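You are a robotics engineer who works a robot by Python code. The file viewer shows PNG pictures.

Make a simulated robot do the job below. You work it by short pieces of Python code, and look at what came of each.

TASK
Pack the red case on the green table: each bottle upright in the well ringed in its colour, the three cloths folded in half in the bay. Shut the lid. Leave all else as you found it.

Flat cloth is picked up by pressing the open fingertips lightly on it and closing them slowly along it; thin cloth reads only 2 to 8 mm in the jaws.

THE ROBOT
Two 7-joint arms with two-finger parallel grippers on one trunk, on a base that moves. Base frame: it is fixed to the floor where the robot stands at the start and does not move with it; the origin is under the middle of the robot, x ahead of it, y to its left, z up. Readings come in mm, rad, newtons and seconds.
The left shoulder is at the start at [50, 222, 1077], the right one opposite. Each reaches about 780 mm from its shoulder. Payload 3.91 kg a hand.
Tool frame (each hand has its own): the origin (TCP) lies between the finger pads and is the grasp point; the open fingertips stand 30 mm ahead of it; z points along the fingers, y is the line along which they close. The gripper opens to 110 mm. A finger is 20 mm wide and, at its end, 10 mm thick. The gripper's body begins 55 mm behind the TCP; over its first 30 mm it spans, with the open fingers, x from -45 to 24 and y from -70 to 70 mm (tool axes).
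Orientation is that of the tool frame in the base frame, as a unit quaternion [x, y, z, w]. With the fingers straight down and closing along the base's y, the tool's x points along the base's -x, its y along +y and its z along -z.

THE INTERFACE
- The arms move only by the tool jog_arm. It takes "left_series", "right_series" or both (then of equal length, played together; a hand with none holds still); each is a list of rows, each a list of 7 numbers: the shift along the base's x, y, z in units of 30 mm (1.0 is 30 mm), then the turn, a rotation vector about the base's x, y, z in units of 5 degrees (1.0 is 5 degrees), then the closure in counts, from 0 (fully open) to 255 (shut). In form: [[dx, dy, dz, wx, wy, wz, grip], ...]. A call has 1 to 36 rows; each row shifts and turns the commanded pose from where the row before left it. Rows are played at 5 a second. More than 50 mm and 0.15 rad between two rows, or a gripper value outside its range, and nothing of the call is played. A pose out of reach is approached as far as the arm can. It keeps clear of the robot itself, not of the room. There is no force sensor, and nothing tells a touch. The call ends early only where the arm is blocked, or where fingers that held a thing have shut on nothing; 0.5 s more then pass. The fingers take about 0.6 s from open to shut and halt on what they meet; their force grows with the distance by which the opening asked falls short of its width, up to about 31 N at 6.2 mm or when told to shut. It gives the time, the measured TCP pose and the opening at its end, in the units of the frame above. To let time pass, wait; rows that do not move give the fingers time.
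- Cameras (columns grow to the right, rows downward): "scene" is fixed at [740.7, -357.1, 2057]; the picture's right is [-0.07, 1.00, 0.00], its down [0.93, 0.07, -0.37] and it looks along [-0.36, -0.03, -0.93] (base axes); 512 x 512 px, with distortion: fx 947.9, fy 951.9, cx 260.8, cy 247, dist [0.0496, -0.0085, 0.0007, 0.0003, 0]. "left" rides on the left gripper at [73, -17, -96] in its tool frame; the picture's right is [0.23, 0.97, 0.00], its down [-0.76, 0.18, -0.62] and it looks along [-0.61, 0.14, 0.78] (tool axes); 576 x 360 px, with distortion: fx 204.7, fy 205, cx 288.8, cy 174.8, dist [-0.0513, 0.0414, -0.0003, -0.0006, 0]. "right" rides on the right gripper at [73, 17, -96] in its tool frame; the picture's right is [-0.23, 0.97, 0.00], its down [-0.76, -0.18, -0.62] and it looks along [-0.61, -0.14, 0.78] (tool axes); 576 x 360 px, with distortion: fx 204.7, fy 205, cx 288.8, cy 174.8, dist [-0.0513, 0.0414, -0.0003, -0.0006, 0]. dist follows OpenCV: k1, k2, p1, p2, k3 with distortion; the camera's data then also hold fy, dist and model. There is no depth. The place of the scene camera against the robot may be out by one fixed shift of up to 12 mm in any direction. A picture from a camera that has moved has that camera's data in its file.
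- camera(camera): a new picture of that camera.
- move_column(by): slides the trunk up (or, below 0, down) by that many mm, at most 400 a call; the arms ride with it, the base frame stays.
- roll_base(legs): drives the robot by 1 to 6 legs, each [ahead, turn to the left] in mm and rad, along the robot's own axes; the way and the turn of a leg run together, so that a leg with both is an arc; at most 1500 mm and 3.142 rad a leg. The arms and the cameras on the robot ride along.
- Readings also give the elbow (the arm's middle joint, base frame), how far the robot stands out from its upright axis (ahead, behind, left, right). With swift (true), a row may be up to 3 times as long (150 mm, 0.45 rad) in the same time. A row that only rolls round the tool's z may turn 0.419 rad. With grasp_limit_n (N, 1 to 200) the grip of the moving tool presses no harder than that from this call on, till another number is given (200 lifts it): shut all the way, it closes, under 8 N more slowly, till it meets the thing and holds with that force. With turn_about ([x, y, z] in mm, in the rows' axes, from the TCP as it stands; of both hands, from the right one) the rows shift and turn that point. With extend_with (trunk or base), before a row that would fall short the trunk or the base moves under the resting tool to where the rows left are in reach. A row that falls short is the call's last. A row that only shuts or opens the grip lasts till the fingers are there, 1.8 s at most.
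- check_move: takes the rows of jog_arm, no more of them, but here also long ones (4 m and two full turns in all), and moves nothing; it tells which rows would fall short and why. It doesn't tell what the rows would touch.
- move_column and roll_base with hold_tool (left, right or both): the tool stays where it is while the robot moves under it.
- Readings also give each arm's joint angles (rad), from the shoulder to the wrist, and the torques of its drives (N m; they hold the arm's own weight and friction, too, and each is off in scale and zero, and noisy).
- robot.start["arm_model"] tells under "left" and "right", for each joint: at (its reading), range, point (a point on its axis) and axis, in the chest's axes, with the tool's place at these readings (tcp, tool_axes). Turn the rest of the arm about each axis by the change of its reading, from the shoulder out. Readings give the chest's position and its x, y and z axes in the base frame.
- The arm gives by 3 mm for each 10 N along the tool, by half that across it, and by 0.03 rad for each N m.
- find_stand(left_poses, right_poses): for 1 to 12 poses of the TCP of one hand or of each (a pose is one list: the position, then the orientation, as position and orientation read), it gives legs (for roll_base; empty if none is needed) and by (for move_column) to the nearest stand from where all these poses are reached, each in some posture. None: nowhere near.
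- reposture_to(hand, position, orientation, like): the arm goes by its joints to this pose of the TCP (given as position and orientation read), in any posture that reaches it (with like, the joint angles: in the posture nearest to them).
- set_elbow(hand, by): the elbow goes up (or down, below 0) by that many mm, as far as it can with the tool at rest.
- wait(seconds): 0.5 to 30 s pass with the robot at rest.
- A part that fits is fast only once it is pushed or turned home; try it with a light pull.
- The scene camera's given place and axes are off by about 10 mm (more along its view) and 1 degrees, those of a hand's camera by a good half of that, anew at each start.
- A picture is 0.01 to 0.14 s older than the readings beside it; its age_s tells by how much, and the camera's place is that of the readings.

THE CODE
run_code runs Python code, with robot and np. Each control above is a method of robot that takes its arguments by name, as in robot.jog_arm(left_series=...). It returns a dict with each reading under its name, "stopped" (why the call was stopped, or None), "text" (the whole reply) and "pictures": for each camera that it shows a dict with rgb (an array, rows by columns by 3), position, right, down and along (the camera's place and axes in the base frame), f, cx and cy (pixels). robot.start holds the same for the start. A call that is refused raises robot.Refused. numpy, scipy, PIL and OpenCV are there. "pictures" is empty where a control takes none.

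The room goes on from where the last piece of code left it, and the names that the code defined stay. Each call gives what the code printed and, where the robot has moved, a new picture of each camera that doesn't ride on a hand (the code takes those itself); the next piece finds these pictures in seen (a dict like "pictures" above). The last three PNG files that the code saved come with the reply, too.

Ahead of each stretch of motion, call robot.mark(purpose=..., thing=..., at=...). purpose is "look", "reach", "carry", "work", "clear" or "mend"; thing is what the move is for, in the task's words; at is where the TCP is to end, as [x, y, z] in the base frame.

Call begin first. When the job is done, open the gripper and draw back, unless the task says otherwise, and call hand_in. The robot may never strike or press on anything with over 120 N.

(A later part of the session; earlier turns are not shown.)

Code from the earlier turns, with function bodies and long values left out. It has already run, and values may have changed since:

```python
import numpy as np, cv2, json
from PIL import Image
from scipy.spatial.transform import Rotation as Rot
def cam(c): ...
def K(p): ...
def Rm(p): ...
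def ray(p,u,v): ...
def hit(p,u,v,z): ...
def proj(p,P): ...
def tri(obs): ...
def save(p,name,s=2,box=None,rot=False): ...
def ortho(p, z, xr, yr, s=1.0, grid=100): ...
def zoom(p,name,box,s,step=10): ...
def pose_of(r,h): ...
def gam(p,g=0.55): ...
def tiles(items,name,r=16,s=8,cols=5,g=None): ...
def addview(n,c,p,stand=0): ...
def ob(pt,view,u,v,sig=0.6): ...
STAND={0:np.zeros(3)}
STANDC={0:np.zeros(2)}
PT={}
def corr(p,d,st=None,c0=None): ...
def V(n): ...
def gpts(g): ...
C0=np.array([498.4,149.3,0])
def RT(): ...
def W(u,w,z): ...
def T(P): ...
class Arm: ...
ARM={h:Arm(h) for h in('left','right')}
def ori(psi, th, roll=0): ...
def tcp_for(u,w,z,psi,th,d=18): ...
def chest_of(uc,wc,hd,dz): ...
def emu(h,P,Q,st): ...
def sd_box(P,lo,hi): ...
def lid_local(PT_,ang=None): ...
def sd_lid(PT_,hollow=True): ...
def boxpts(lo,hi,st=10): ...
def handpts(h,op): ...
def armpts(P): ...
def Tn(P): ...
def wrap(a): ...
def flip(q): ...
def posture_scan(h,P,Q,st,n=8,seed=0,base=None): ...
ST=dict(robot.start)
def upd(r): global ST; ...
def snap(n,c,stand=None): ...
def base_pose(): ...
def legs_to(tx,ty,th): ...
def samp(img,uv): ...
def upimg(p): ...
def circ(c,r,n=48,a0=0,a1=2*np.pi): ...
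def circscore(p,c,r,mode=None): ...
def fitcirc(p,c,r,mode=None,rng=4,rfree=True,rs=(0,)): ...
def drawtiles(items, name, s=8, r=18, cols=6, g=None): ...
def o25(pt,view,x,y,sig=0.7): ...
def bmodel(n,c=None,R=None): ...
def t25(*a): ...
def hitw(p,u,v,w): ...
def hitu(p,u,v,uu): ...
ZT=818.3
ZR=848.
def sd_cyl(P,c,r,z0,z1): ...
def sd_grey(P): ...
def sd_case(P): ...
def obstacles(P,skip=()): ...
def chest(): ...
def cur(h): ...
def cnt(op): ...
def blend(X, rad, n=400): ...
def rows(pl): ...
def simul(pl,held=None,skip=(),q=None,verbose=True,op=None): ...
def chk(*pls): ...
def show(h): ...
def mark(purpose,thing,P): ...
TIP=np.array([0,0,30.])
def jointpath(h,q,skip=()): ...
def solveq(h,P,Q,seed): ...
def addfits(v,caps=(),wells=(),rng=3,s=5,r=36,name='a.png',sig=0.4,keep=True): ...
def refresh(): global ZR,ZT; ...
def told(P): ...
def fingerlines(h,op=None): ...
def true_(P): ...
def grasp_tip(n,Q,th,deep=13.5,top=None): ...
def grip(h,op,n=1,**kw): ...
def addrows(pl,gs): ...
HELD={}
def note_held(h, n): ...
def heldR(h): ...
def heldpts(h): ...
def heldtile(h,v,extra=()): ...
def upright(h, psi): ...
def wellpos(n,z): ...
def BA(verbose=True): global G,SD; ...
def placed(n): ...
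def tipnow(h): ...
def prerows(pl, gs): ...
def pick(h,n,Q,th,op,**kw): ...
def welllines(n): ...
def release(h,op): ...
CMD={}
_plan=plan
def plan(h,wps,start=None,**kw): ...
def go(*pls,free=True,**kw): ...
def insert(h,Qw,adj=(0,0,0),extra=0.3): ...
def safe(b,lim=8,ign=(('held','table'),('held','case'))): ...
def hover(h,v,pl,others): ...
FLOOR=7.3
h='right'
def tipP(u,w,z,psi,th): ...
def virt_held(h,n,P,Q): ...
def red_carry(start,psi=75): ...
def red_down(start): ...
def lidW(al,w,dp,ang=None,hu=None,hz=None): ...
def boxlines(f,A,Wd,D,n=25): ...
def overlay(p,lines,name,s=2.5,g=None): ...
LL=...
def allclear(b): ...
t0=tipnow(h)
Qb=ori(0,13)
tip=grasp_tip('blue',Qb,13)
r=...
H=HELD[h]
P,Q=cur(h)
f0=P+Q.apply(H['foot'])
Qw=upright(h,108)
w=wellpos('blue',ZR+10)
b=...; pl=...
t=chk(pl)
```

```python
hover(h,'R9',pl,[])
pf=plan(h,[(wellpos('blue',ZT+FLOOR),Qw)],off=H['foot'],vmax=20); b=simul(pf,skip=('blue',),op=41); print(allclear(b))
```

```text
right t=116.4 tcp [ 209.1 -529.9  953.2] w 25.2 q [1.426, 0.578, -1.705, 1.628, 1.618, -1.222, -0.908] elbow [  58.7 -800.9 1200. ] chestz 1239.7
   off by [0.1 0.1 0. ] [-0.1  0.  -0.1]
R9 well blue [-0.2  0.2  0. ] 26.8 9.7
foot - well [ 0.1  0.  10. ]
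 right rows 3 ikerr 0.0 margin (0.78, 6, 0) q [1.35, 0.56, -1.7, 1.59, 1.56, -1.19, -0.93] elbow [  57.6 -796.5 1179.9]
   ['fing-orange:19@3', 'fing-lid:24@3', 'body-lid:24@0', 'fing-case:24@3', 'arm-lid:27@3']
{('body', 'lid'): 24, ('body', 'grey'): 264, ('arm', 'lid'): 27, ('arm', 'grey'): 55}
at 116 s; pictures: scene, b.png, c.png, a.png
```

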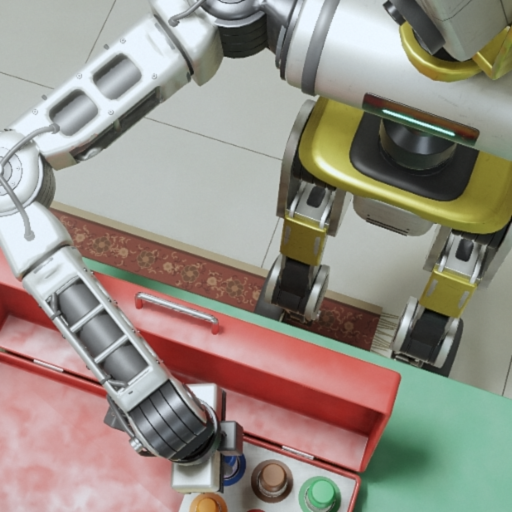

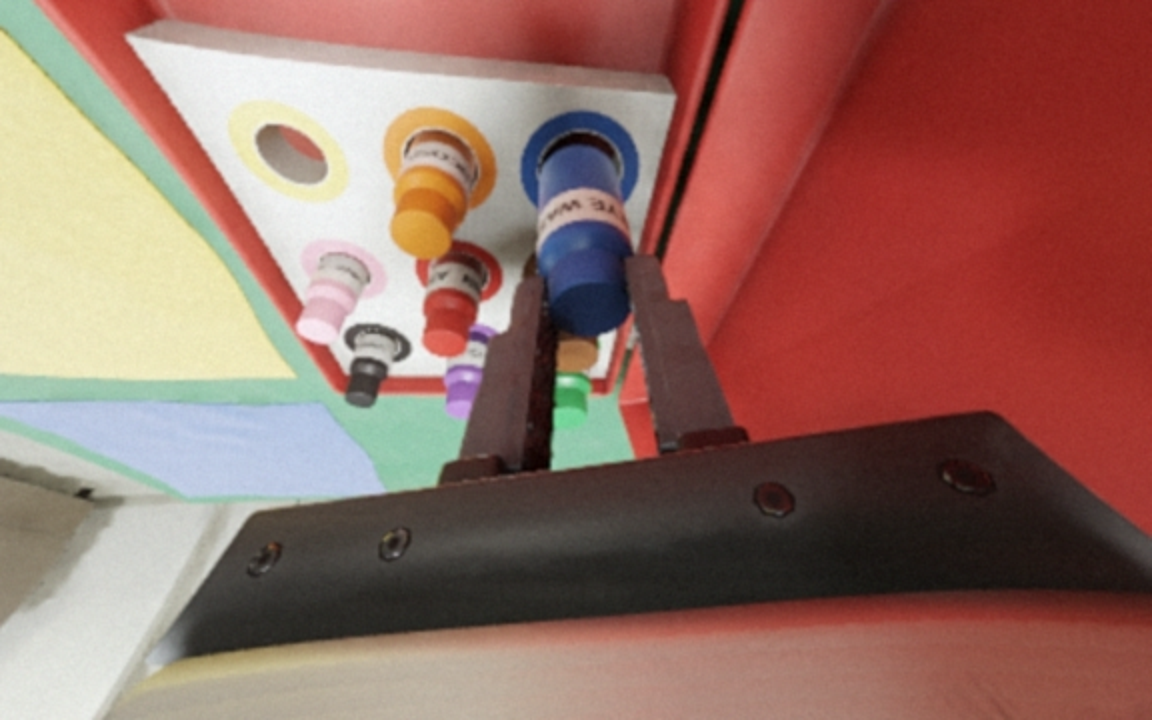

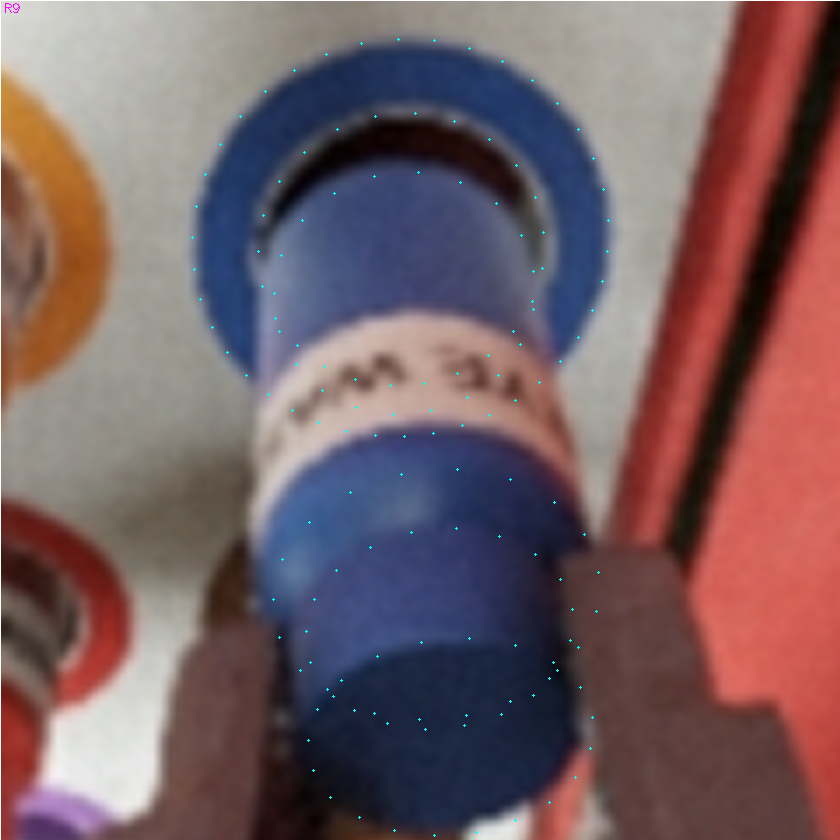

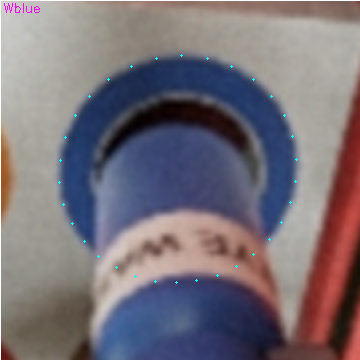

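```python
NULL=0.007
dz=insert(h,Qw,adj=(-1.3,0.4,0))
if dz<2.5: release(h,41)
def swivel_scan(h,P,Q,seed,dxy=(0,0),dh=0,step=0.15,n=9):
    c,Z=chest(); c=c+RT().apply([*dxy,0]); Z=Z*Rot.from_rotvec([0,0,np.radians(dh)]); a=ARM[h]; p=Z.inv().apply(P-c); R=(Z.inv()*Q).as_matrix()
    q0,e=a.ik(p,R,seed); out=[]
    for sg in(-1,1):
        q=q0.copy(); prev=None
        for k in range(n):
            t,Rt,PP,A=a.fk(q); J=np.vstack([np.cross(A,t-PP).T/300,A.T]); nv=np.linalg.svd(J)[2][-1]
            nv=nv*(sg*np.sign(nv[0]) if prev is None else np.sign(nv@prev)); prev=nv
            if k or sg==1:
                X=Tn(Z.apply(armpts(PP))+c); m=np.minimum(q-a.rg[:,0],a.rg[:,1]-q)
                out.append((sg*k,np.round(q,2).tolist(),np.round(T(Z.apply(PP[3])+c)).tolist(),'lid',round(sd_lid(X).min()-45),'grey',round(sd_grey(X).min()-45),'mg',round(m.min(),2)))
            q,e=a.ik(p,R,q+nv*step*2)
            if e>1 or np.minimum(q-a.rg[:,0],a.rg[:,1]-q).min()<0.025: break
    for o in sorted(out): print('  ',*o[1:])
Qy=ori(0,40); tipy=grasp_tip('yellow',Qy,40); Py=tipy-Qy.apply(TIP)
swivel_scan(h,Py,Qy,[1.2,0.8,-2.0,2.3,0.2,-1.3,1.7],step=0.1)
print('back 45'); swivel_scan(h,Py,Qy,[1.2,0.8,-2.0,2.3,0.2,-1.3,1.7],dxy=(-45,2),step=0.1)
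```

```text
right t=117.7 tcp [ 207.6 -529.8  922.8] w 25.2 q [1.368, 0.562, -1.724, 1.593, 1.574, -1.175, -0.923] elbow [  58.6 -796.8 1184. ] chestz 1239.7
   off by [-0.  -0.2  0.5] [-0.1  0.  -0.1]
 right t=118.3 tcp [ 207.6 -529.8  922.7] w 41.2 q [1.368, 0.562, -1.724, 1.593, 1.573, -1.175, -0.923] elbow [  58.6 -796.8 1184. ] chestz 1239.7
   [0.12, 0.91, -0.99, 2.41, -0.09, -1.35, 1.21] [-167.0, -869.0, 1047.0] lid 76 grey 139 mg 0.1
   [0.24, 0.95, -1.12, 2.41, -0.08, -1.36, 1.29] [-149.0, -877.0, 1060.0] lid 76 grey 121 mg 0.1
   [0.36, 0.98, -1.26, 2.41, -0.07, -1.36, 1.37] [-132.0, -882.0, 1073.0] lid 76 grey 105 mg 0.1
   [0.49, 1.0, -1.39, 2.41, -0.06, -1.37, 1.45] [-116.0, -886.0, 1085.0] lid 76 grey 88 mg 0.1
   [0.61, 1.01, -1.53, 2.41, -0.05, -1.37, 1.52] [-100.0, -888.0, 1096.0] lid 76 grey 72 mg 0.1
   [0.74, 1.01, -1.66, 2.41, -0.04, -1.37, 1.59] [-85.0, -888.0, 1108.0] lid 76 grey 55 mg 0.1
   [0.87, 0.99, -1.8, 2.41, -0.03, -1.37, 1.66] [-69.0, -888.0, 1121.0] lid 76 grey 37 mg 0.1
   [0.99, 0.97, -1.93, 2.41, -0.02, -1.38, 1.74] [-53.0, -885.0, 1134.0] lid 76 grey 19 mg 0.1
   [1.11, 0.94, -2.07, 2.41, -0.0, -1.38, 1.82] [-36.0, -880.0, 1148.0] lid 76 grey 2 mg 0.1
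   [1.23, 0.9, -2.19, 2.41, 0.01, -1.38, 1.91] [-19.0, -873.0, 1162.0] lid 74 grey -12 mg 0.1
   [1.34, 0.84, -2.32, 2.41, 0.02, -1.38, 2.0] [-0.0, -864.0, 1178.0] lid 70 grey -13 mg 0.1
   [1.44, 0.77, -2.43, 2.41, 0.04, -1.37, 2.11] [19.0, -850.0, 1196.0] lid 66 grey 0 mg 0.1
   [1.53, 0.68, -2.54, 2.41, 0.05, -1.37, 2.22] [38.0, -832.0, 1213.0] lid 63 grey 20 mg 0.03
back 45
   [0.22, 0.85, -0.93, 2.3, 0.04, -1.32, 1.12] [-190.0, -857.0, 1039.0] lid 76 grey 159 mg 0.22
   [0.33, 0.9, -1.06, 2.3, 0.05, -1.31, 1.21] [-173.0, -866.0, 1055.0] lid 76 grey 143 mg 0.22
   [0.45, 0.93, -1.2, 2.3, 0.06, -1.31, 1.3] [-158.0, -873.0, 1070.0] lid 76 grey 128 mg 0.22
   [0.57, 0.96, -1.33, 2.3, 0.07, -1.3, 1.38] [-143.0, -877.0, 1084.0] lid 76 grey 113 mg 0.22
   [0.69, 0.97, -1.47, 2.3, 0.09, -1.3, 1.45] [-128.0, -880.0, 1099.0] lid 76 grey 97 mg 0.22
   [0.82, 0.97, -1.6, 2.3, 0.09, -1.29, 1.53] [-114.0, -881.0, 1113.0] lid 76 grey 82 mg 0.22
   [0.94, 0.97, -1.74, 2.3, 0.1, -1.29, 1.6] [-99.0, -881.0, 1127.0] lid 76 grey 66 mg 0.22
   [1.06, 0.95, -1.88, 2.3, 0.11, -1.28, 1.68] [-85.0, -879.0, 1142.0] lid 76 grey 50 mg 0.22
   [1.18, 0.92, -2.01, 2.3, 0.12, -1.27, 1.76] [-70.0, -875.0, 1158.0] lid 76 grey 33 mg 0.22
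   [1.3, 0.88, -2.14, 2.3, 0.13, -1.26, 1.85] [-55.0, -868.0, 1175.0] lid 76 grey 18 mg 0.22
   [1.41, 0.83, -2.27, 2.3, 0.14, -1.25, 1.95] [-39.0, -859.0, 1192.0] lid 76 grey 8 mg 0.22
   [1.51, 0.76, -2.38, 2.3, 0.14, -1.23, 2.05] [-22.0, -847.0, 1211.0] lid 75 grey 7 mg 0.18
   [1.6, 0.68, -2.5, 2.3, 0.15, -1.22, 2.16] [-6.0, -830.0, 1230.0] lid 74 grey 21 mg 0.07
at 118 s; pictures: scene
```

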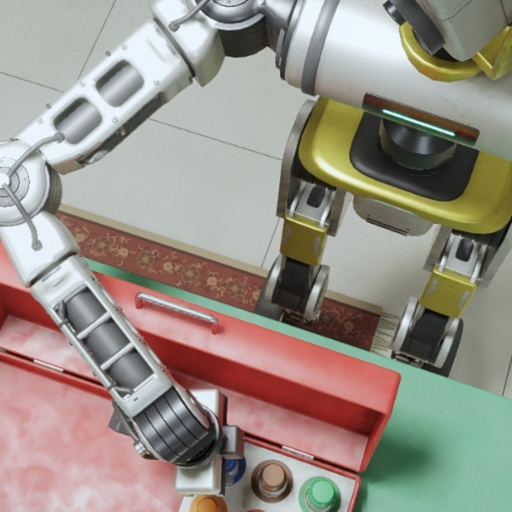

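```python
for dh,psi,th_ in((0,-5,40),(0,0,37),(-10,-5,40),(-18,-5,40)):
    Q_=ori(psi,th_); P_=grasp_tip('yellow',Q_,th_)-Q_.apply(TIP); print('turn',dh,psi,th_)
    swivel_scan('left',P_,Q_,[1.06,-0.3,-1.9,1.46,0.45,-1.65,1.93],dh=dh,step=0.1,n=6)
```

```text
turn 0 -5 40
   [0.57, -0.3, -1.5, 1.47, -0.15, -1.73, 1.45] [-23.0, -312.0, 1006.0] lid 67 grey 260 mg 0.1
   [0.67, -0.3, -1.58, 1.47, -0.03, -1.74, 1.54] [-2.0, -313.0, 1020.0] lid 47 grey 260 mg 0.11
   [0.76, -0.3, -1.66, 1.47, 0.09, -1.73, 1.64] [17.0, -315.0, 1038.0] lid 27 grey 260 mg 0.1
   [0.86, -0.31, -1.74, 1.47, 0.21, -1.72, 1.74] [34.0, -319.0, 1057.0] lid 11 grey 260 mg 0.09
   [0.96, -0.33, -1.81, 1.47, 0.33, -1.69, 1.83] [48.0, -324.0, 1078.0] lid 4 grey 260 mg 0.07
   [1.06, -0.36, -1.89, 1.47, 0.45, -1.66, 1.93] [59.0, -332.0, 1101.0] lid 10 grey 260 mg 0.04
turn 0 0 37
   [0.56, -0.34, -1.46, 1.41, -0.13, -1.77, 1.48] [-28.0, -325.0, 1009.0] lid 67 grey 246 mg 0.06
   [0.65, -0.34, -1.53, 1.41, -0.0, -1.77, 1.57] [-7.0, -324.0, 1023.0] lid 49 grey 246 mg 0.06
   [0.75, -0.34, -1.61, 1.41, 0.12, -1.77, 1.67] [12.0, -325.0, 1039.0] lid 29 grey 246 mg 0.06
   [0.85, -0.34, -1.69, 1.41, 0.25, -1.75, 1.76] [28.0, -327.0, 1057.0] lid 14 grey 246 mg 0.06
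   [0.94, -0.36, -1.77, 1.41, 0.37, -1.72, 1.85] [42.0, -332.0, 1077.0] lid 6 grey 246 mg 0.04
   [1.04, -0.38, -1.84, 1.41, 0.49, -1.68, 1.94] [54.0, -338.0, 1099.0] lid 11 grey 246 mg 0.02
turn -10 -5 40
   [0.59, -0.17, -1.45, 1.58, -0.13, -1.82, 1.53] [13.0, -317.0, 1001.0] lid 36 grey 260 mg 0.18
   [0.69, -0.16, -1.53, 1.58, -0.01, -1.83, 1.63] [34.0, -320.0, 1016.0] lid 15 grey 260 mg 0.18
   [0.79, -0.16, -1.61, 1.58, 0.11, -1.83, 1.74] [53.0, -325.0, 1034.0] lid -5 grey 260 mg 0.18
   [0.88, -0.17, -1.69, 1.58, 0.22, -1.81, 1.83] [69.0, -330.0, 1053.0] lid -23 grey 260 mg 0.2
   [0.98, -0.19, -1.77, 1.58, 0.34, -1.78, 1.93] [83.0, -338.0, 1075.0] lid -21 grey 260 mg 0.21
   [1.07, -0.21, -1.86, 1.58, 0.46, -1.74, 2.03] [94.0, -347.0, 1098.0] lid -5 grey 260 mg 0.19
   [1.17, -0.24, -1.94, 1.58, 0.57, -1.69, 2.12] [101.0, -357.0, 1122.0] lid 9 grey 260 mg 0.16
   [1.27, -0.28, -2.01, 1.58, 0.68, -1.63, 2.2] [105.0, -369.0, 1147.0] lid 21 grey 260 mg 0.12
   [1.36, -0.33, -2.09, 1.58, 0.78, -1.56, 2.28] [104.0, -382.0, 1173.0] lid 32 grey 260 mg 0.07
turn -18 -5 40
   [0.6, -0.06, -1.42, 1.67, -0.12, -1.9, 1.61] [42.0, -325.0, 998.0] lid 10 grey 260 mg 0.11
   [0.7, -0.05, -1.5, 1.67, 0.0, -1.9, 1.71] [62.0, -330.0, 1014.0] lid -11 grey 260 mg 0.1
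   [0.79, -0.05, -1.58, 1.67, 0.12, -1.9, 1.81] [80.0, -336.0, 1031.0] lid -30 grey 260 mg 0.11
   [0.89, -0.06, -1.66, 1.67, 0.24, -1.88, 1.91] [96.0, -343.0, 1051.0] lid -45 grey 260 mg 0.13
   [0.98, -0.07, -1.75, 1.67, 0.35, -1.85, 2.01] [109.0, -352.0, 1072.0] lid -29 grey 260 mg 0.16
   [1.08, -0.09, -1.83, 1.67, 0.46, -1.81, 2.11] [120.0, -362.0, 1095.0] lid -13 grey 260 mg 0.2
   [1.17, -0.12, -1.91, 1.67, 0.57, -1.76, 2.2] [127.0, -374.0, 1120.0] lid 0 grey 260 mg 0.25
   [1.27, -0.16, -2.0, 1.67, 0.68, -1.7, 2.29] [130.0, -386.0, 1145.0] lid 12 grey 260 mg 0.24
   [1.36, -0.2, -2.08, 1.67, 0.78, -1.63, 2.37] [130.0, -400.0, 1171.0] lid 23 grey 260 mg 0.2
   [1.46, -0.26, -2.16, 1.67, 0.88, -1.55, 2.44] [125.0, -414.0, 1196.0] lid 34 grey 260 mg 0.14
   [1.55, -0.32, -2.23, 1.67, 0.97, -1.46, 2.51] [116.0, -429.0, 1221.0] lid 39 grey 260 mg 0.08
at 118 s; pictures: none, as the robot has not moved
```

```python
COFF=np.zeros(3)
def chest():
    return np.array(ST['chest position'],float)+COFF,Rot.from_matrix(np.array(ST['chest axes']).T)
for th_,deep,back in((40,13.5,0),(40,15,3),(38,15,3),(42,16,4),(45,16,4)):
    Q_=ori(0,th_); tp=grasp_tip('yellow',Q_,th_,deep=deep)-RT().apply([back,0,0]); P_=tp-Q_.apply(TIP); f,b=handpts(h,30)
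    print(th_,deep,back,T(tp),'fing',round(sd_lid(Tn(P_+Q_.apply(f))).min(),1),'body',round(sd_lid(Tn(P_+Q_.apply(b))).min(),1),'table',round(Tn(P_+Q_.apply(b))[:,2].min()-ZT))
t0=tipnow(h); P,Q=cur(h)
pa=plan(h,[(t0+RT().apply([8,-4,55]),Q,41,35),(W(235,-545,1090),ori(85,15),38,60),(W(190,-590,1135),ori(45,18),36)],off=TIP,vmax=46); pa['g'][:3]=41
b=simul(pa); chk(pa)
fw=chest()[1].apply([1,0,0]); COFF=-85*fw
Qy=ori(0,40); tipy=grasp_tip('yellow',Qy,40,deep=15)-RT().apply([3,0,0])
pb=_plan(h,[(W(20,-612,1120),ori(5,12),34,50),(W(22,-610,950),ori(0,15),34,50),(tipy+RT().apply([-32,0,14]),Qy,34)],off=TIP,start=(pa['P'][-1]+COFF,pa['Q'][-1],36),vmax=44)
b=simul(pb,q=pa['q']); print(allclear(b))
pc=_plan(h,[(tipy,Qy,30)],off=TIP,start=(pb['P'][-1],Qy,34)); b=simul(pc,q=pb['q'],skip=('yellow',)); print(allclear(b))
COFF=np.zeros(3)
```

```text
40 13.5 0 [ 101.1 -610.1  877.6] fing 3.3 body 13.7 table 84
40 15 3 [  99.4 -610.1  876.1] fing 5.3 body 15.6 table 83
38 15 3 [  99.4 -610.1  875.9] fing 5.1 body 12.3 table 87
42 16 4 [  99.2 -610.1  875.4] fing 5.8 body 19.3 table 77
45 16 4 [  99.1 -610.1  875.8] fing 6.0 body 24.3 table 70
 right rows 14 ikerr 0.0 margin (0.51, 4, 14) q [1.8, 0.92, -1.48, 2.01, 1.73, -1.46, 0.28] elbow [ -10.8 -875.9 1285.6]
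   ['fing-blue:5@0', 'fing-orange:20@1', 'fing-lid:23@0', 'arm-grey:24@10', 'fing-case:24@0', 'body-lid:25@0', 'arm-lid:27@0']
  check: every row is in reach
 right rows 16 ikerr 0.0 margin (0.1, 4, 10) q [1.17, 0.95, -1.94, 2.31, 0.16, -1.27, 1.7] elbow [-116.7 -877.4 1159. ]
   ['fing-yellow:24@16']
{('body', 'lid'): 37, ('body', 'grey'): 213, ('arm', 'lid'): 106, ('arm', 'grey'): 60}
 right rows 3 ikerr 0.0 margin (0.2, 4, 0) q [1.15, 0.91, -1.88, 2.18, 0.2, -1.19, 1.66] elbow [-108.8 -869.6 1152.3]
   ['fing-lid:5@3', 'body-lid:16@3']
{('body', 'lid'): 16, ('body', 'grey'): 229, ('arm', 'lid'): 78, ('arm', 'grey'): 73}
at 118 s; pictures: scene
```

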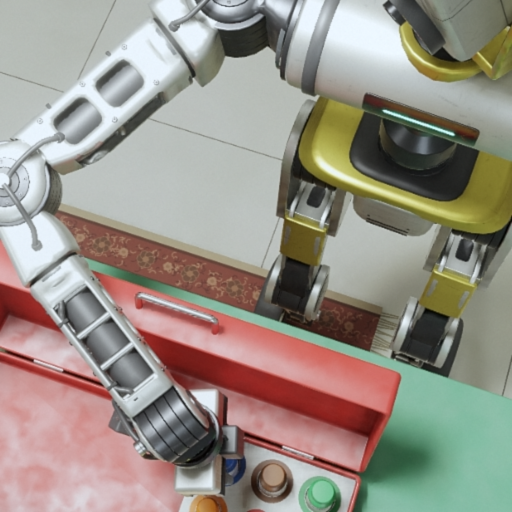

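```python
pa=plan(h,[(t0+RT().apply([8,-2,55]),Q,41,35),(W(255,-520,1125),ori(70,16),36)],off=TIP,vmax=46); pa['g'][:3]=41
b=simul(pa); t=chk(pa)
assert safe(b,15,(('fing','blue'),)) and 'every row' in t
mark('clear','blue bottle',pa['P'][-1]); r=go(pa)
mark('reach','yellow bottle',tipy-Qy.apply(TIP))
r=upd(robot.roll_base(legs=[[-85,0]])); show(h); show('left'); print(ST['robot x, y, heading'],T(ST['chest position']))
CUR=2; STAND[2]=STAND[1].copy(); STANDC[2]=STANDC[1].copy()
for hh in('left','right'): CMD[hh]=cur(hh)
pb=plan(h,[(W(20,-600,1135),ori(10,12),34,60),(W(22,-610,950),ori(0,15),34,50),(tipy+RT().apply([-32,0,14]),Qy,34)],off=TIP,vmax=44)
b=simul(pb); print(allclear(b)); t=chk(pb)
if safe(b,20) and 'every row' in t:
    r=go(pb); p=snap('R10','right'); save(p,'b.png',2); addfits('R10',['yellow'],[],s=6,r=45,rng=3,keep=False)
    overlay(V('R10'),LL+bmodel('yellow'),'c.png',g=0.7)
```

```text
right rows 10 ikerr 0.0 margin (0.53, 6, 10) q [1.73, 0.58, -1.48, 1.58, 1.78, -1.47, -0.25] elbow [  58.7 -800.  1283.9]
   ['fing-blue:5@0', 'fing-orange:20@1', 'fing-lid:23@0', 'fing-case:24@0', 'body-lid:25@0', 'arm-lid:27@0']
  check: every row is in reach
 right t=120.9 tcp [ 251.6 -527.8 1154.1] w 35.2 q [1.773, 0.576, -1.534, 1.58, 1.812, -1.447, -0.25] elbow [  56.5 -800.5 1292. ] chestz 1239.1
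   off by [-0.6 -0.   0.3] [-0.2  0.1 -0.1]
 right t=122.3 tcp [ 166.8 -523.9 1154.1] w 35.2 q [1.772, 0.578, -1.534, 1.581, 1.81, -1.447, -0.25] elbow [ -27.6 -796.4 1292. ] chestz 1239.1
 left t=122.3 tcp [ 150.7 -179.6 1049.7] w 78.0 q [1.99, 1.049, -2.121, 1.868, 1.768, -1.082, -0.19] elbow [ -87.9   47.3 1296. ] chestz 1239.1
[88.0, -167.8, -0.317] [-314.7 -414.  1239.1]
 right rows 19 ikerr 0.0 margin (0.1, 4, 13) q [1.22, 0.94, -1.99, 2.32, 0.17, -1.26, 1.73] elbow [-110.8 -875.8 1165.5]
   ['fing-yellow:24@19']
{('body', 'lid'): 36, ('body', 'grey'): 229, ('arm', 'lid'): 106, ('arm', 'grey'): 58}
  check: every row is in reach
 right t=127.0 tcp [  49.  -610.2  913.5] w 35.2 q [1.286, 0.922, -2.061, 2.316, 0.182, -1.253, 1.777] elbow [-102.9 -873.8 1175. ] chestz 1238.4
   off by [ 0.9 -0.1  0.4] [ 0.2  0.1 -0. ]
R10 cap yellow [ 1.4 -0.7  0. ] 8.0 6.4
at 127 s; pictures: scene, b.png, a.png, c.png
```

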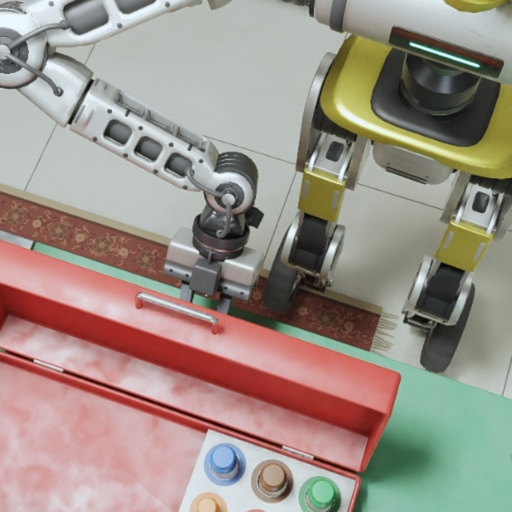

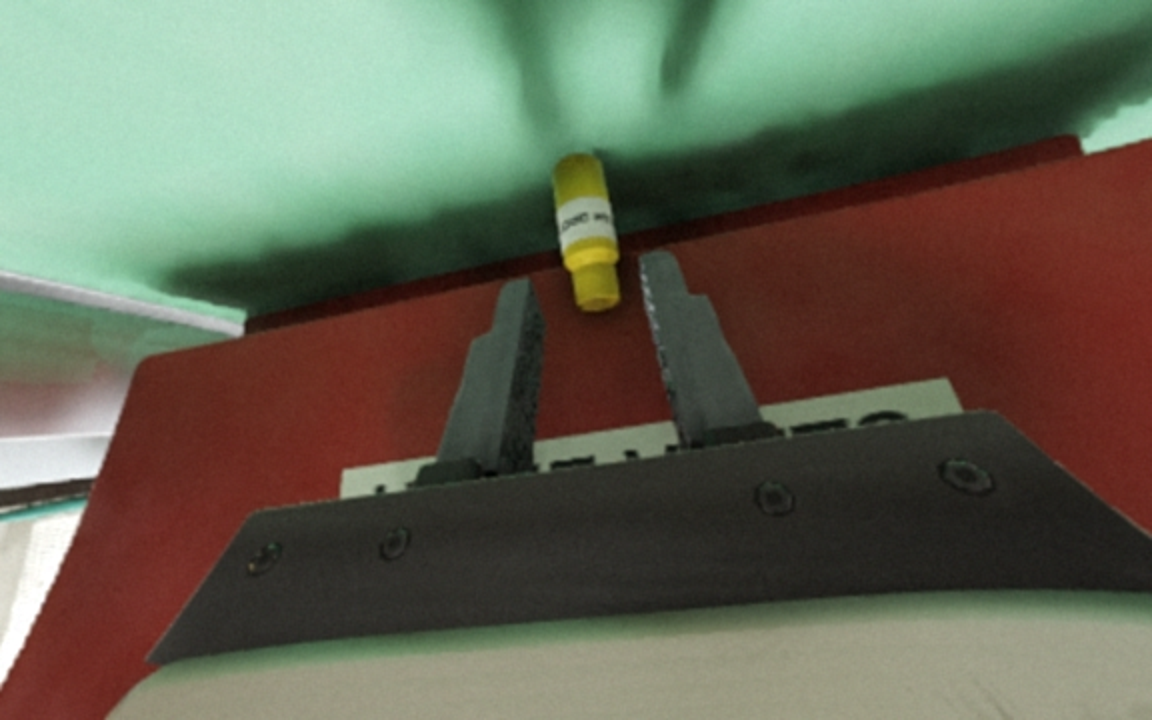

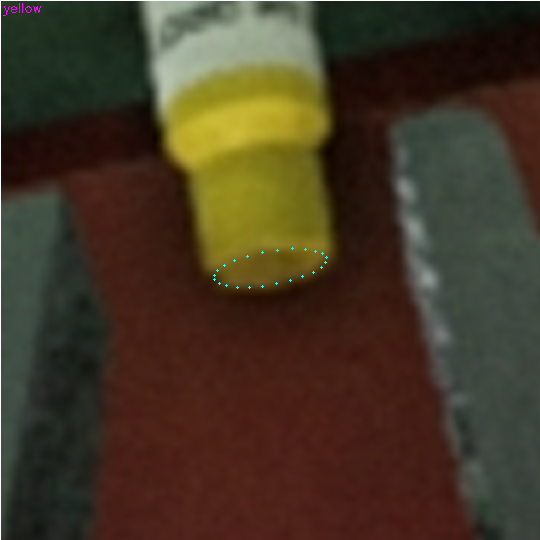

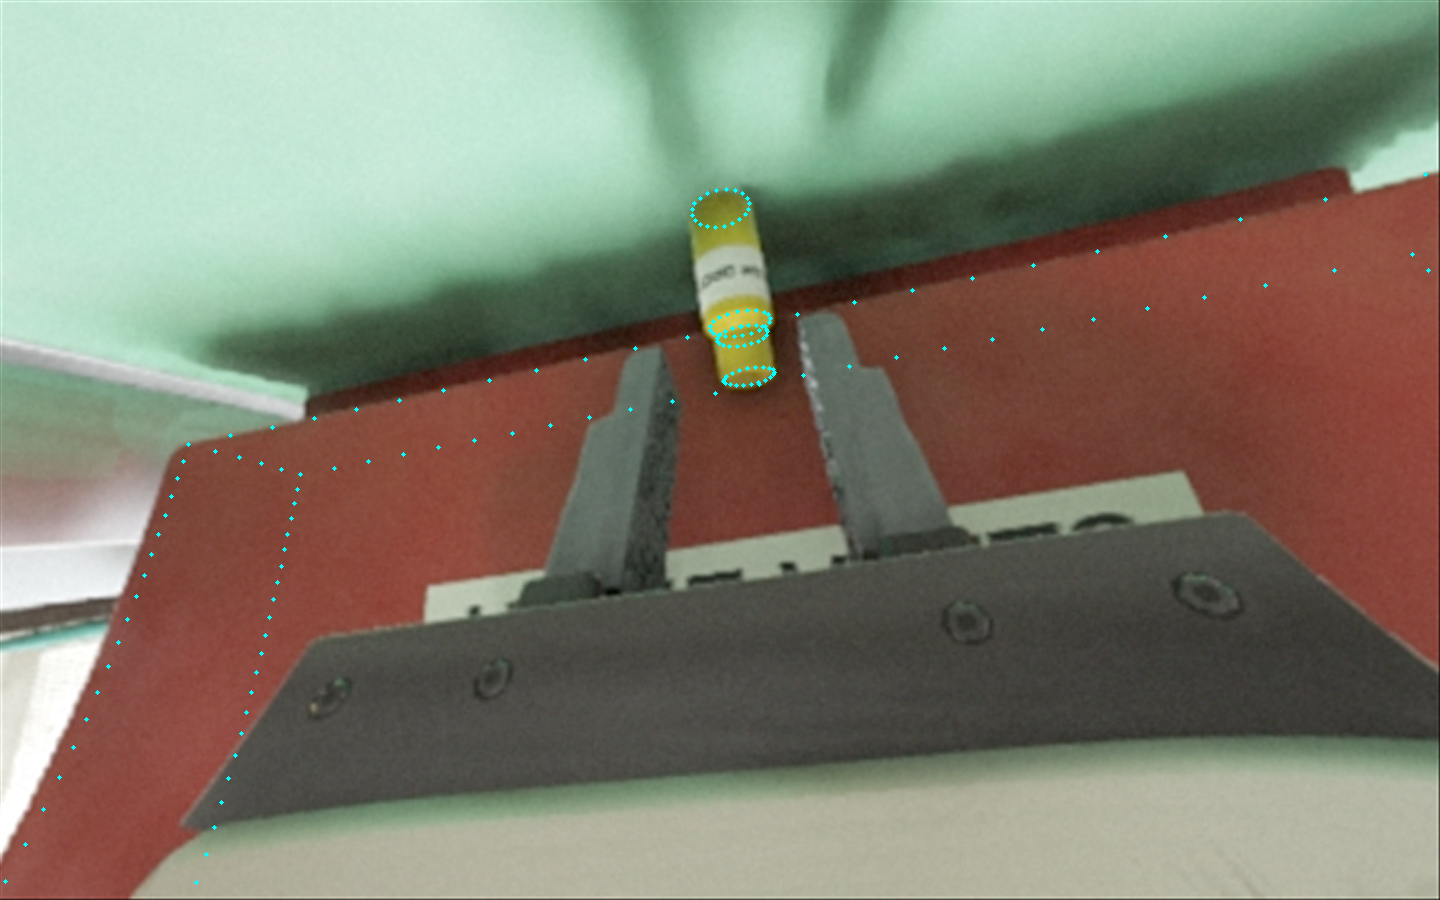

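```python
PT['yellow']=PT['yellow']+RT().apply([0.4,-0.6,0])
tipy=told(np.array([*PT['yellow'][:2],873.3]))+RT().apply([-1.2,0,0]); print(T(tipy))
pc=plan(h,[(tipy,Qy,30)],off=TIP,vmax=16,acc=7); b=simul(pc,skip=('yellow',))
r=go(addrows(pc,[30,0]),grasp_limit_n=22); note_held(h,'yellow')
snap('R11','right'); drawtiles([heldtile(h,'R11',fingerlines(h))],'a.png',s=8,r=55,cols=1,g=0.7)
```

```text
[  99.4 -610.7  873.3]
 right rows 5 ikerr 0.0 margin (0.2, 4, 0) q [1.23, 0.89, -1.98, 2.18, 0.2, -1.17, 1.72] elbow [ -99.  -866.6 1162.7]
   ['fing-lid:6@5', 'body-lid:16@5']
 right t=129.1 tcp [  81.3 -610.8  896.4] w 16.8 q [1.292, 0.862, -2.056, 2.175, 0.211, -1.169, 1.766] elbow [ -89.5 -861.9 1173. ] chestz 1239.1
   off by [ 1.1 -0.1  0.1] [-0.3  0.  -0.1]
 foot in tool [34.3  0.5 70.8]
at 129 s; pictures: scene, a.png
```

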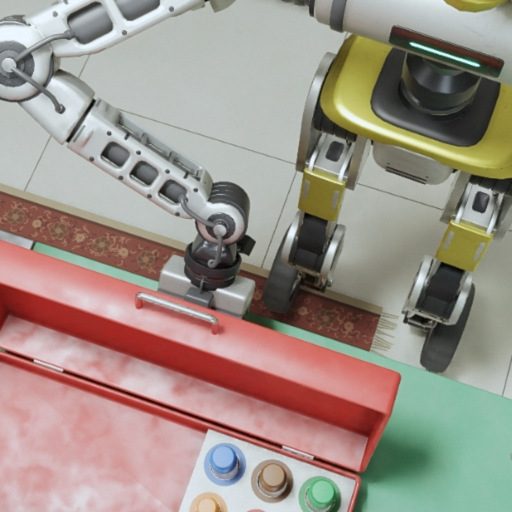

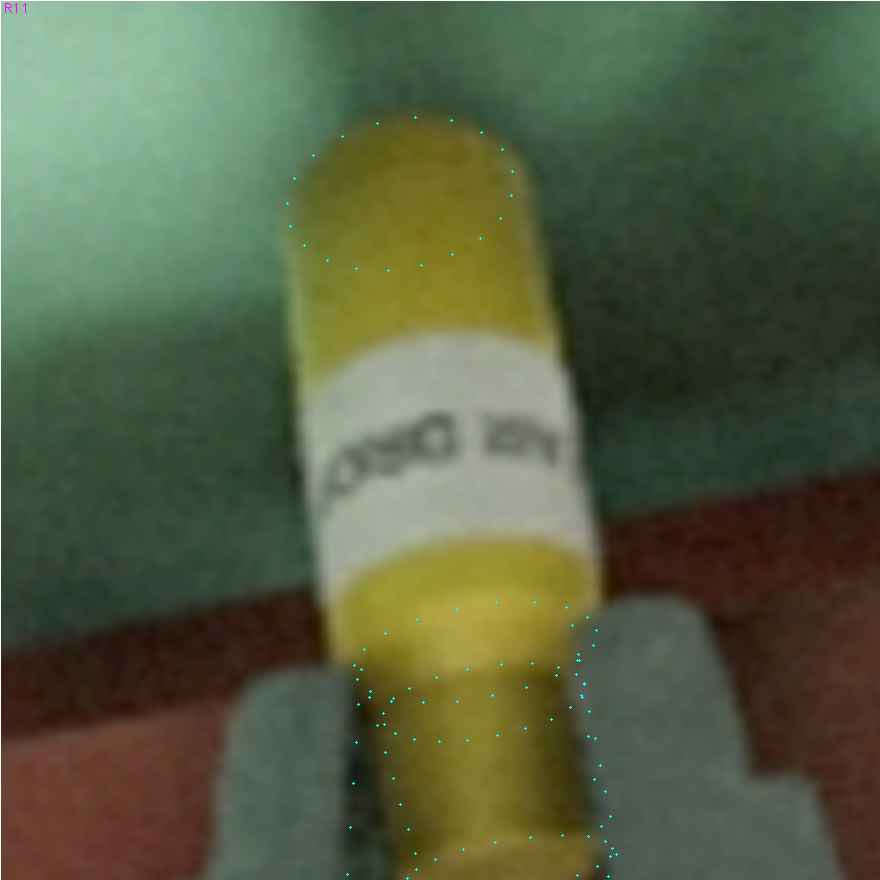

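```python
H=HELD[h]; P,Q=cur(h); f0=P+Q.apply(H['foot']); NULL=0.006
pa=plan(h,[(f0+RT().apply([-14,0,8]),Q,None,8),(W(35,-610,860),ori(0,30),None,30),(W(-5,-610,960),ori(0,14),None,50),(W(0,-600,1110),ori(10,14),None,60),(W(130,-545,1130),ori(50,32),None,60),(W(215,-525,1090),upright(h,70))],off=H['foot'],vmax=46)
b=simul(pa,held=heldpts(h),skip=('yellow',),op=18); print(allclear(b)); chk(pa)
for roll in(85,105):
  for psi in(65,80):
    COFF=roll*fw; Qw=upright(h,psi); w=wellpos('yellow',ZR+10)
    pb=_plan(h,[(np.array([*w[:2],940]),Qw,None,60),(w,Qw,None,1),(wellpos('yellow',ZT+FLOOR),Qw)],off=H['foot'],start=(pa['P'][-1]+COFF,pa['Q'][-1],0))
    b=simul(pb,q=pa['q'],skip=('yellow',),op=32); print(roll,psi,allclear(b))
COFF=np.zeros(3)
```

```text
right rows 20 ikerr 0.0 margin (0.07, 4, 5) q [1.58, 0.74, -1.34, 1.54, 1.89, -1.18, -0.5] elbow [ -51.5 -835.2 1245.4]
   ['held-table:-0@0', 'held-lid:3@0', 'fing-lid:5@0', 'body-lid:16@0']
{('body', 'lid'): 16, ('body', 'grey'): 228, ('arm', 'lid'): 78, ('arm', 'grey'): 37, ('held', 'lid'): 3}
  check: every row is in reach
 right rows 9 ikerr 0.0 margin (0.83, 6, 0) q [1.1, 0.59, -1.43, 1.25, 1.71, -0.75, -0.76] elbow [  33.8 -802.1 1124.2]
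   ['arm-lid:-13@9', 'fing-case:12@9', 'fing-orange:12@9', 'arm-grey:14@2']
85 65 {('body', 'lid'): 77, ('body', 'grey'): 219, ('arm', 'lid'): -13, ('arm', 'grey'): 14}
 right rows 9 ikerr 0.0 margin (0.83, 6, 0) q [1.1, 0.49, -1.35, 1.01, 1.88, -0.99, -1.19] elbow [  48.  -775.8 1119.4]
   ['arm-lid:-9@9', 'fing-case:9@9', 'arm-grey:17@1', 'fing-orange:18@9']
85 80 {('body', 'lid'): 107, ('body', 'grey'): 207, ('arm', 'lid'): -9, ('arm', 'grey'): 17}
 right rows 9 ikerr 0.0 margin (0.83, 6, 0) q [1.1, 0.64, -1.46, 1.36, 1.66, -0.72, -0.68] elbow [  44.6 -816.9 1126.8]
   ['arm-lid:-9@9', 'fing-case:12@9', 'fing-orange:12@9', 'arm-grey:14@4']
105 65 {('body', 'lid'): 77, ('body', 'grey'): 219, ('arm', 'lid'): -9, ('arm', 'grey'): 14}
 right rows 9 ikerr 0.0 margin (0.83, 6, 0) q [1.08, 0.55, -1.37, 1.15, 1.86, -0.95, -1.12] elbow [  57.1 -794.7 1119.6]
   ['arm-lid:-7@9', 'fing-case:9@9', 'fing-orange:18@9', 'arm-grey:22@2']
105 80 {('body', 'lid'): 107, ('body', 'grey'): 207, ('arm', 'lid'): -7, ('arm', 'grey'): 22}
at 129 s; pictures: scene
```

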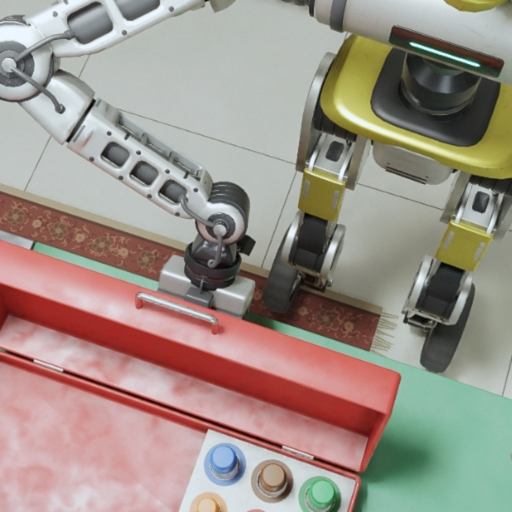

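```python
pa=plan(h,[(f0+RT().apply([-16,0,6]),Q,None,8),(W(38,-610,855),ori(0,27),None,30),(W(-3,-610,950),ori(0,12),None,50),(W(0,-600,1110),ori(10,13),None,60),(W(130,-545,1130),ori(50,32),None,60),(W(228,-522,1075),upright(h,75))],off=H['foot'],vmax=46)
b=simul(pa,held=heldpts(h),skip=('yellow',),op=18); print(allclear(b)); t=chk(pa)
assert 'every row' in t and b[('arm','grey')][0]>25
Qw=upright(h,75)
mark('carry','yellow bottle',wellpos('yellow',ZT+FLOOR)-Qw.apply(H['foot'])); r=go(pa)
r=upd(robot.set_elbow(hand='right',by=105)); show(h)
for roll in(85,105):
    COFF=roll*fw; w=wellpos('yellow',ZR+10); P,Q=cur(h)
    pb=_plan(h,[(np.array([*w[:2],940]),Qw,None,60),(w,Qw,None,1),(wellpos('yellow',ZT+FLOOR),Qw)],off=H['foot'],start=(P+COFF,Q,0))
    b=simul(pb,skip=('yellow',),op=32); print(roll,allclear(b))
COFF=np.zeros(3)
snap('R12','right'); drawtiles([heldtile(h,'R12',fingerlines(h))],'a.png',s=8,r=55,cols=1,g=0.7)
```

```text
right rows 21 ikerr 0.0 margin (0.12, 4, 6) q [1.54, 0.68, -1.34, 1.42, 1.93, -1.21, -0.66] elbow [ -39.8 -821.2 1237.3]
   ['held-table:-0@0', 'held-lid:3@0', 'fing-lid:5@0', 'body-lid:16@0']
{('body', 'lid'): 16, ('body', 'grey'): 228, ('arm', 'lid'): 78, ('arm', 'grey'): 38, ('held', 'lid'): 3}
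  check: every row is in reach
 right t=133.8 tcp [ 222.9 -540.6 1151. ] w 16.8 q [1.581, 0.682, -1.395, 1.415, 1.969, -1.187, -0.674] elbow [ -40.1 -822.6 1245. ] chestz 1239.1
   off by [-0.1  0.1 -0.2] [-0.1  0.1  0.2]
 right t=135.2 tcp [ 223.4 -540.7 1150.7] w 16.8 q [2.058, 0.599, -2.162, 1.414, 2.595, -0.88, -0.977] elbow [ -52.7 -803.2 1348. ] chestz 1238.7
 right rows 9 ikerr 0.0 margin (0.29, 5, 0) q [1.4, 0.5, -1.96, 1.1, 2.42, -0.68, -1.26] elbow [  67.4 -781.5 1184.1]
   ['fing-case:10@9', 'fing-orange:16@9', 'arm-lid:30@9']
85 {('body', 'lid'): 96, ('body', 'grey'): 210, ('arm', 'lid'): 30, ('arm', 'grey'): 65}
 right rows 9 ikerr 0.0 margin (0.29, 5, 0) q [1.42, 0.55, -2.0, 1.23, 2.39, -0.61, -1.21] elbow [  80.8 -796.6 1191.5]
   ['fing-case:10@9', 'fing-orange:16@9']
105 {('body', 'lid'): 96, ('body', 'grey'): 210, ('arm', 'lid'): 37, ('arm', 'grey'): 62}
at 135 s; pictures: scene, a.png
```

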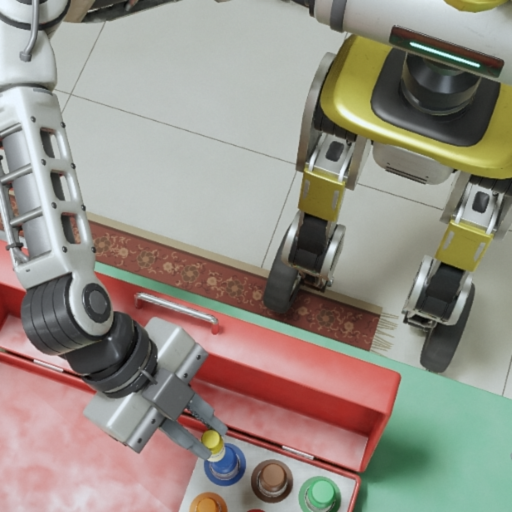

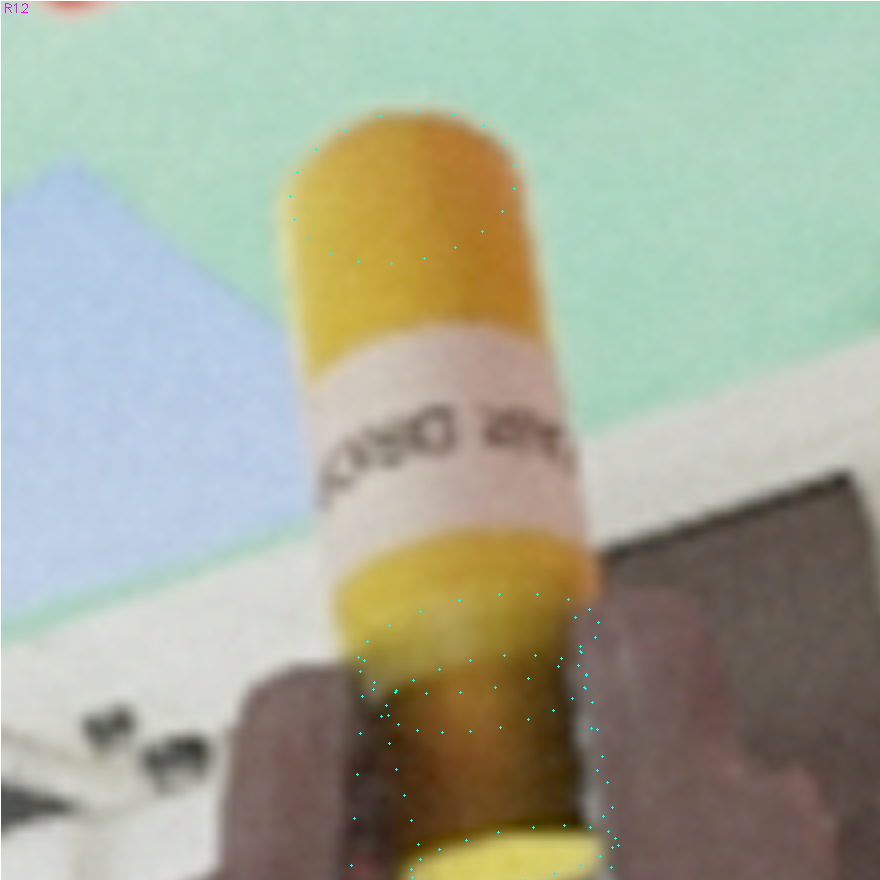

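```python
r=upd(robot.roll_base(legs=[[100,0]])); show(h); print(T(ST['chest position']))
CUR=3; STAND[3]=STAND[1].copy(); STANDC[3]=STANDC[1].copy()
for hh in('left','right'): CMD[hh]=cur(hh)
w=wellpos('yellow',ZR+10)
pl=plan(h,[(np.array([*w[:2],940]),Qw,None,60),(w,Qw)],off=H['foot'])
b=simul(pl,held=heldpts(h),skip=('yellow',),op=18); t=chk(pl)
if safe(b,15) and 'every row' in t:
    hover(h,'R13',pl,[])
    pf=plan(h,[(wellpos('yellow',ZT+FLOOR),Qw)],off=H['foot'],vmax=20); b=simul(pf,skip=('yellow',),op=32); print(allclear(b))
```

```text
right t=136.7 tcp [ 325.1 -545.  1150. ] w 16.8 q [2.056, 0.599, -2.159, 1.414, 2.592, -0.881, -0.976] elbow [  49.1 -807.7 1348. ] chestz 1238.7
[-213.  -418.9 1238.7]
 right rows 8 ikerr 0.0 margin (0.29, 5, 0) q [1.51, 0.57, -2.03, 1.28, 2.4, -0.63, -1.16] elbow [  77.9 -801.5 1213.3]
   ['held-case:10@8']
  check: every row is in reach
 right t=138.7 tcp [ 324.3 -543.9  935.8] w 16.8 q [1.497, 0.578, -2.005, 1.285, 2.365, -0.641, -1.145] elbow [  76.6 -802.3 1211. ] chestz 1238.5
   off by [-0.5  0.5  0.9] [-0.  -0.   0.2]
R13 well yellow [0.2 0.7 0. ] 21.5 6.7
foot - well [-0.5  0.5 10.9]
 right rows 3 ikerr 0.0 margin (0.51, 5, 0) q [1.39, 0.56, -1.93, 1.21, 2.32, -0.64, -1.18] elbow [  75.6 -796.9 1183.1]
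   ['fing-case:10@3', 'fing-orange:16@3']
{('body', 'lid'): 96, ('body', 'grey'): 210, ('arm', 'lid'): 32, ('arm', 'grey'): 61}
at 139 s; pictures: scene, b.png, c.png, a.png
```

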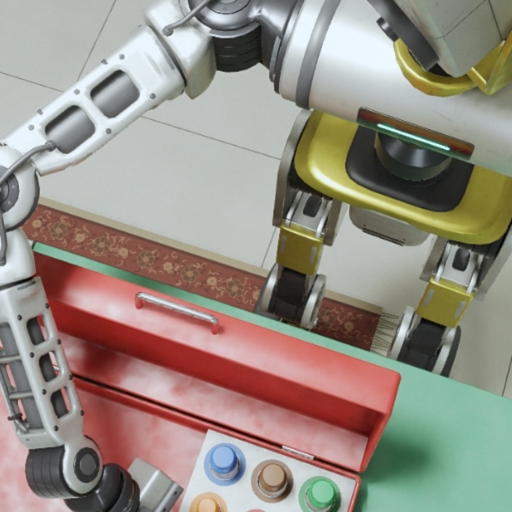

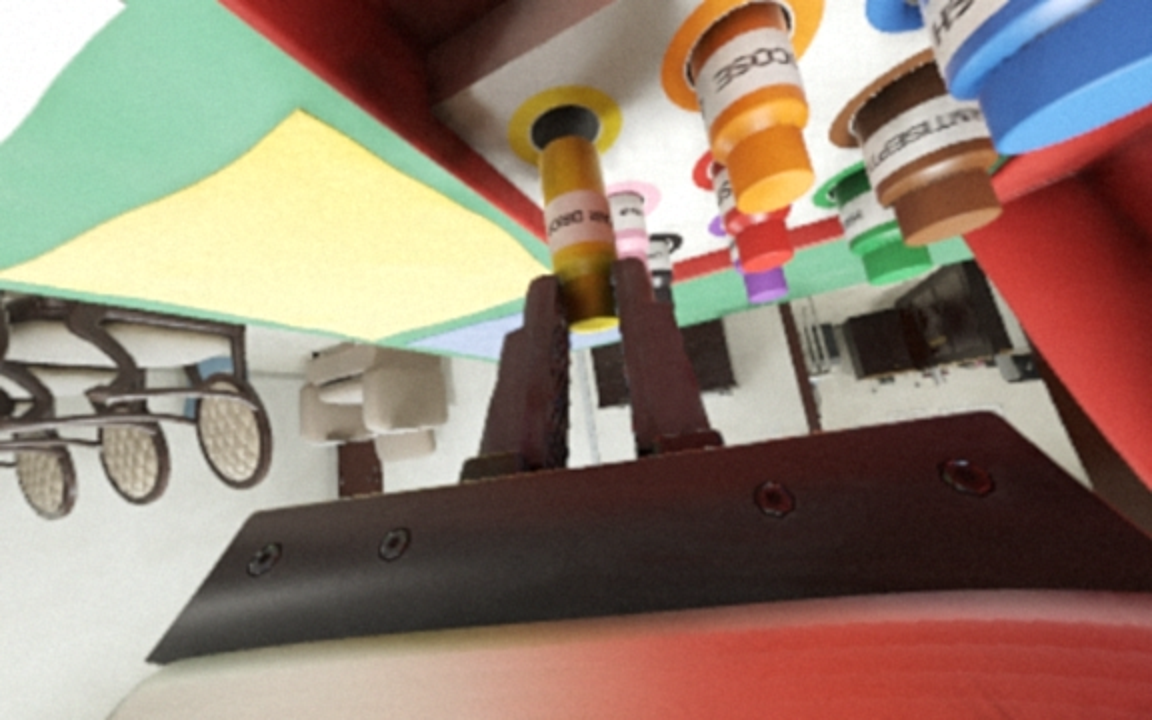

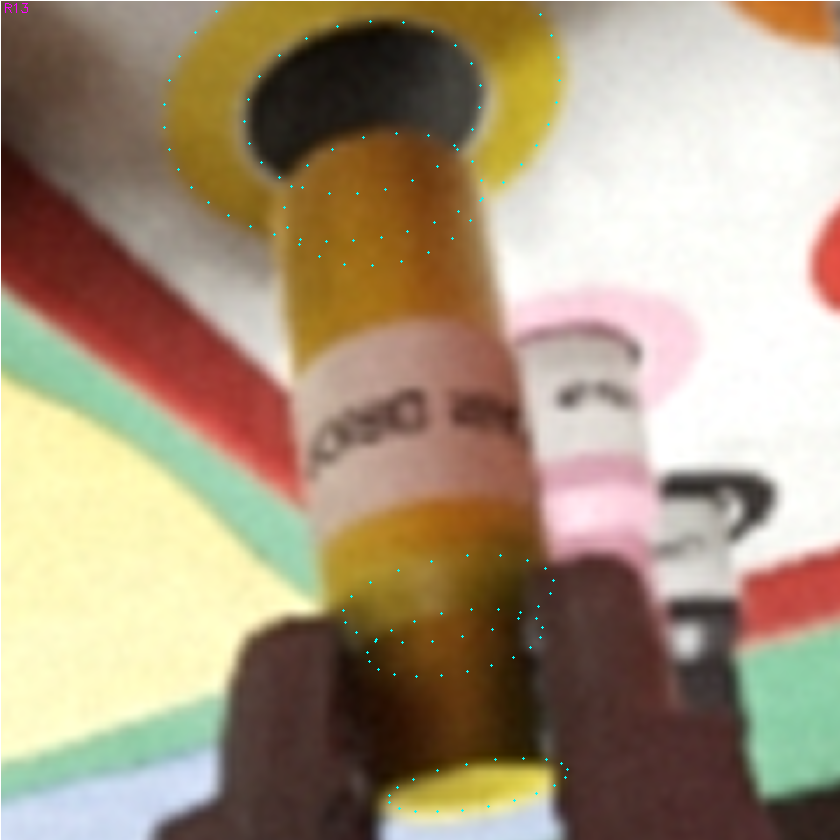

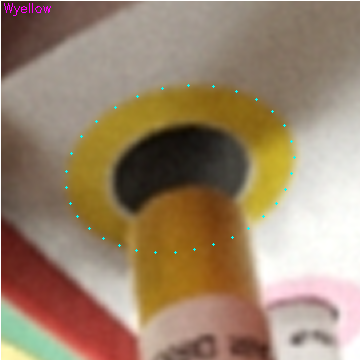

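```python
dz=insert(h,Qw,adj=(-0.5,0.5,0))
if dz<2.5: release(h,31)
def orthoT(p,z,ur,wr,s=1.0,grid=100,mask=None):
    us=np.arange(ur[1],ur[0],-1/s); ws=np.arange(wr[1],wr[0],-1/s); U,Wd=np.meshgrid(us,ws,indexing='ij')
    X=C0+RT().apply(np.stack([U.ravel(),Wd.ravel(),np.full(U.size,z)],1)); uv=proj(p,X).astype(np.float32)
    Xc=(X-p['position'])@Rm(p).T; uv[np.hypot(Xc[:,0],Xc[:,1])>1.75*Xc[:,2]]=-1e4
    im=np.ascontiguousarray(cv2.remap(p['rgb'],uv[:,0].reshape(U.shape),uv[:,1].reshape(U.shape),cv2.INTER_CUBIC))
    if grid:
        for x in range(int(np.ceil(ur[0]/grid)*grid),int(ur[1]),grid):
            r=int(round((ur[1]-x)*s)); im[r:r+1,::3]=(255,255,0); cv2.putText(im,str(x),(2,r-2),0,0.4,(0,0,255),1)
        for y in range(int(np.ceil(wr[0]/grid)*grid),int(wr[1]),grid):
            c=int(round((wr[1]-y)*s)); im[::3,c:c+1]=(255,255,0); cv2.putText(im,str(y),(c+2,12),0,0.4,(0,0,255),1)
    return im
for nm,vs in(('a.png',('L2','L3')),('b.png',('L20','R3')),('c.png',('R12','L13'))):
    Image.fromarray(np.hstack([orthoT(V(v),0,(-1500,3500),(-2000,2200),0.19,500) for v in vs])).save(nm)
```

```text
right t=140.6 tcp [ 323.4 -543.6  904.6] w 16.8 q [1.41, 0.557, -1.974, 1.227, 2.351, -0.616, -1.187] elbow [  77.2 -796.9 1189. ] chestz 1238.5
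   off by [-0.8  0.3  0.6] [-0.1 -0.2 -0.4]
 right t=141.4 tcp [ 322.3 -544.   903.3] w 30.4 q [1.408, 0.559, -1.976, 1.232, 2.349, -0.613, -1.187] elbow [  76.3 -797.2 1188. ] chestz 1238.4
at 141 s; pictures: scene, a.png, b.png, c.png
```

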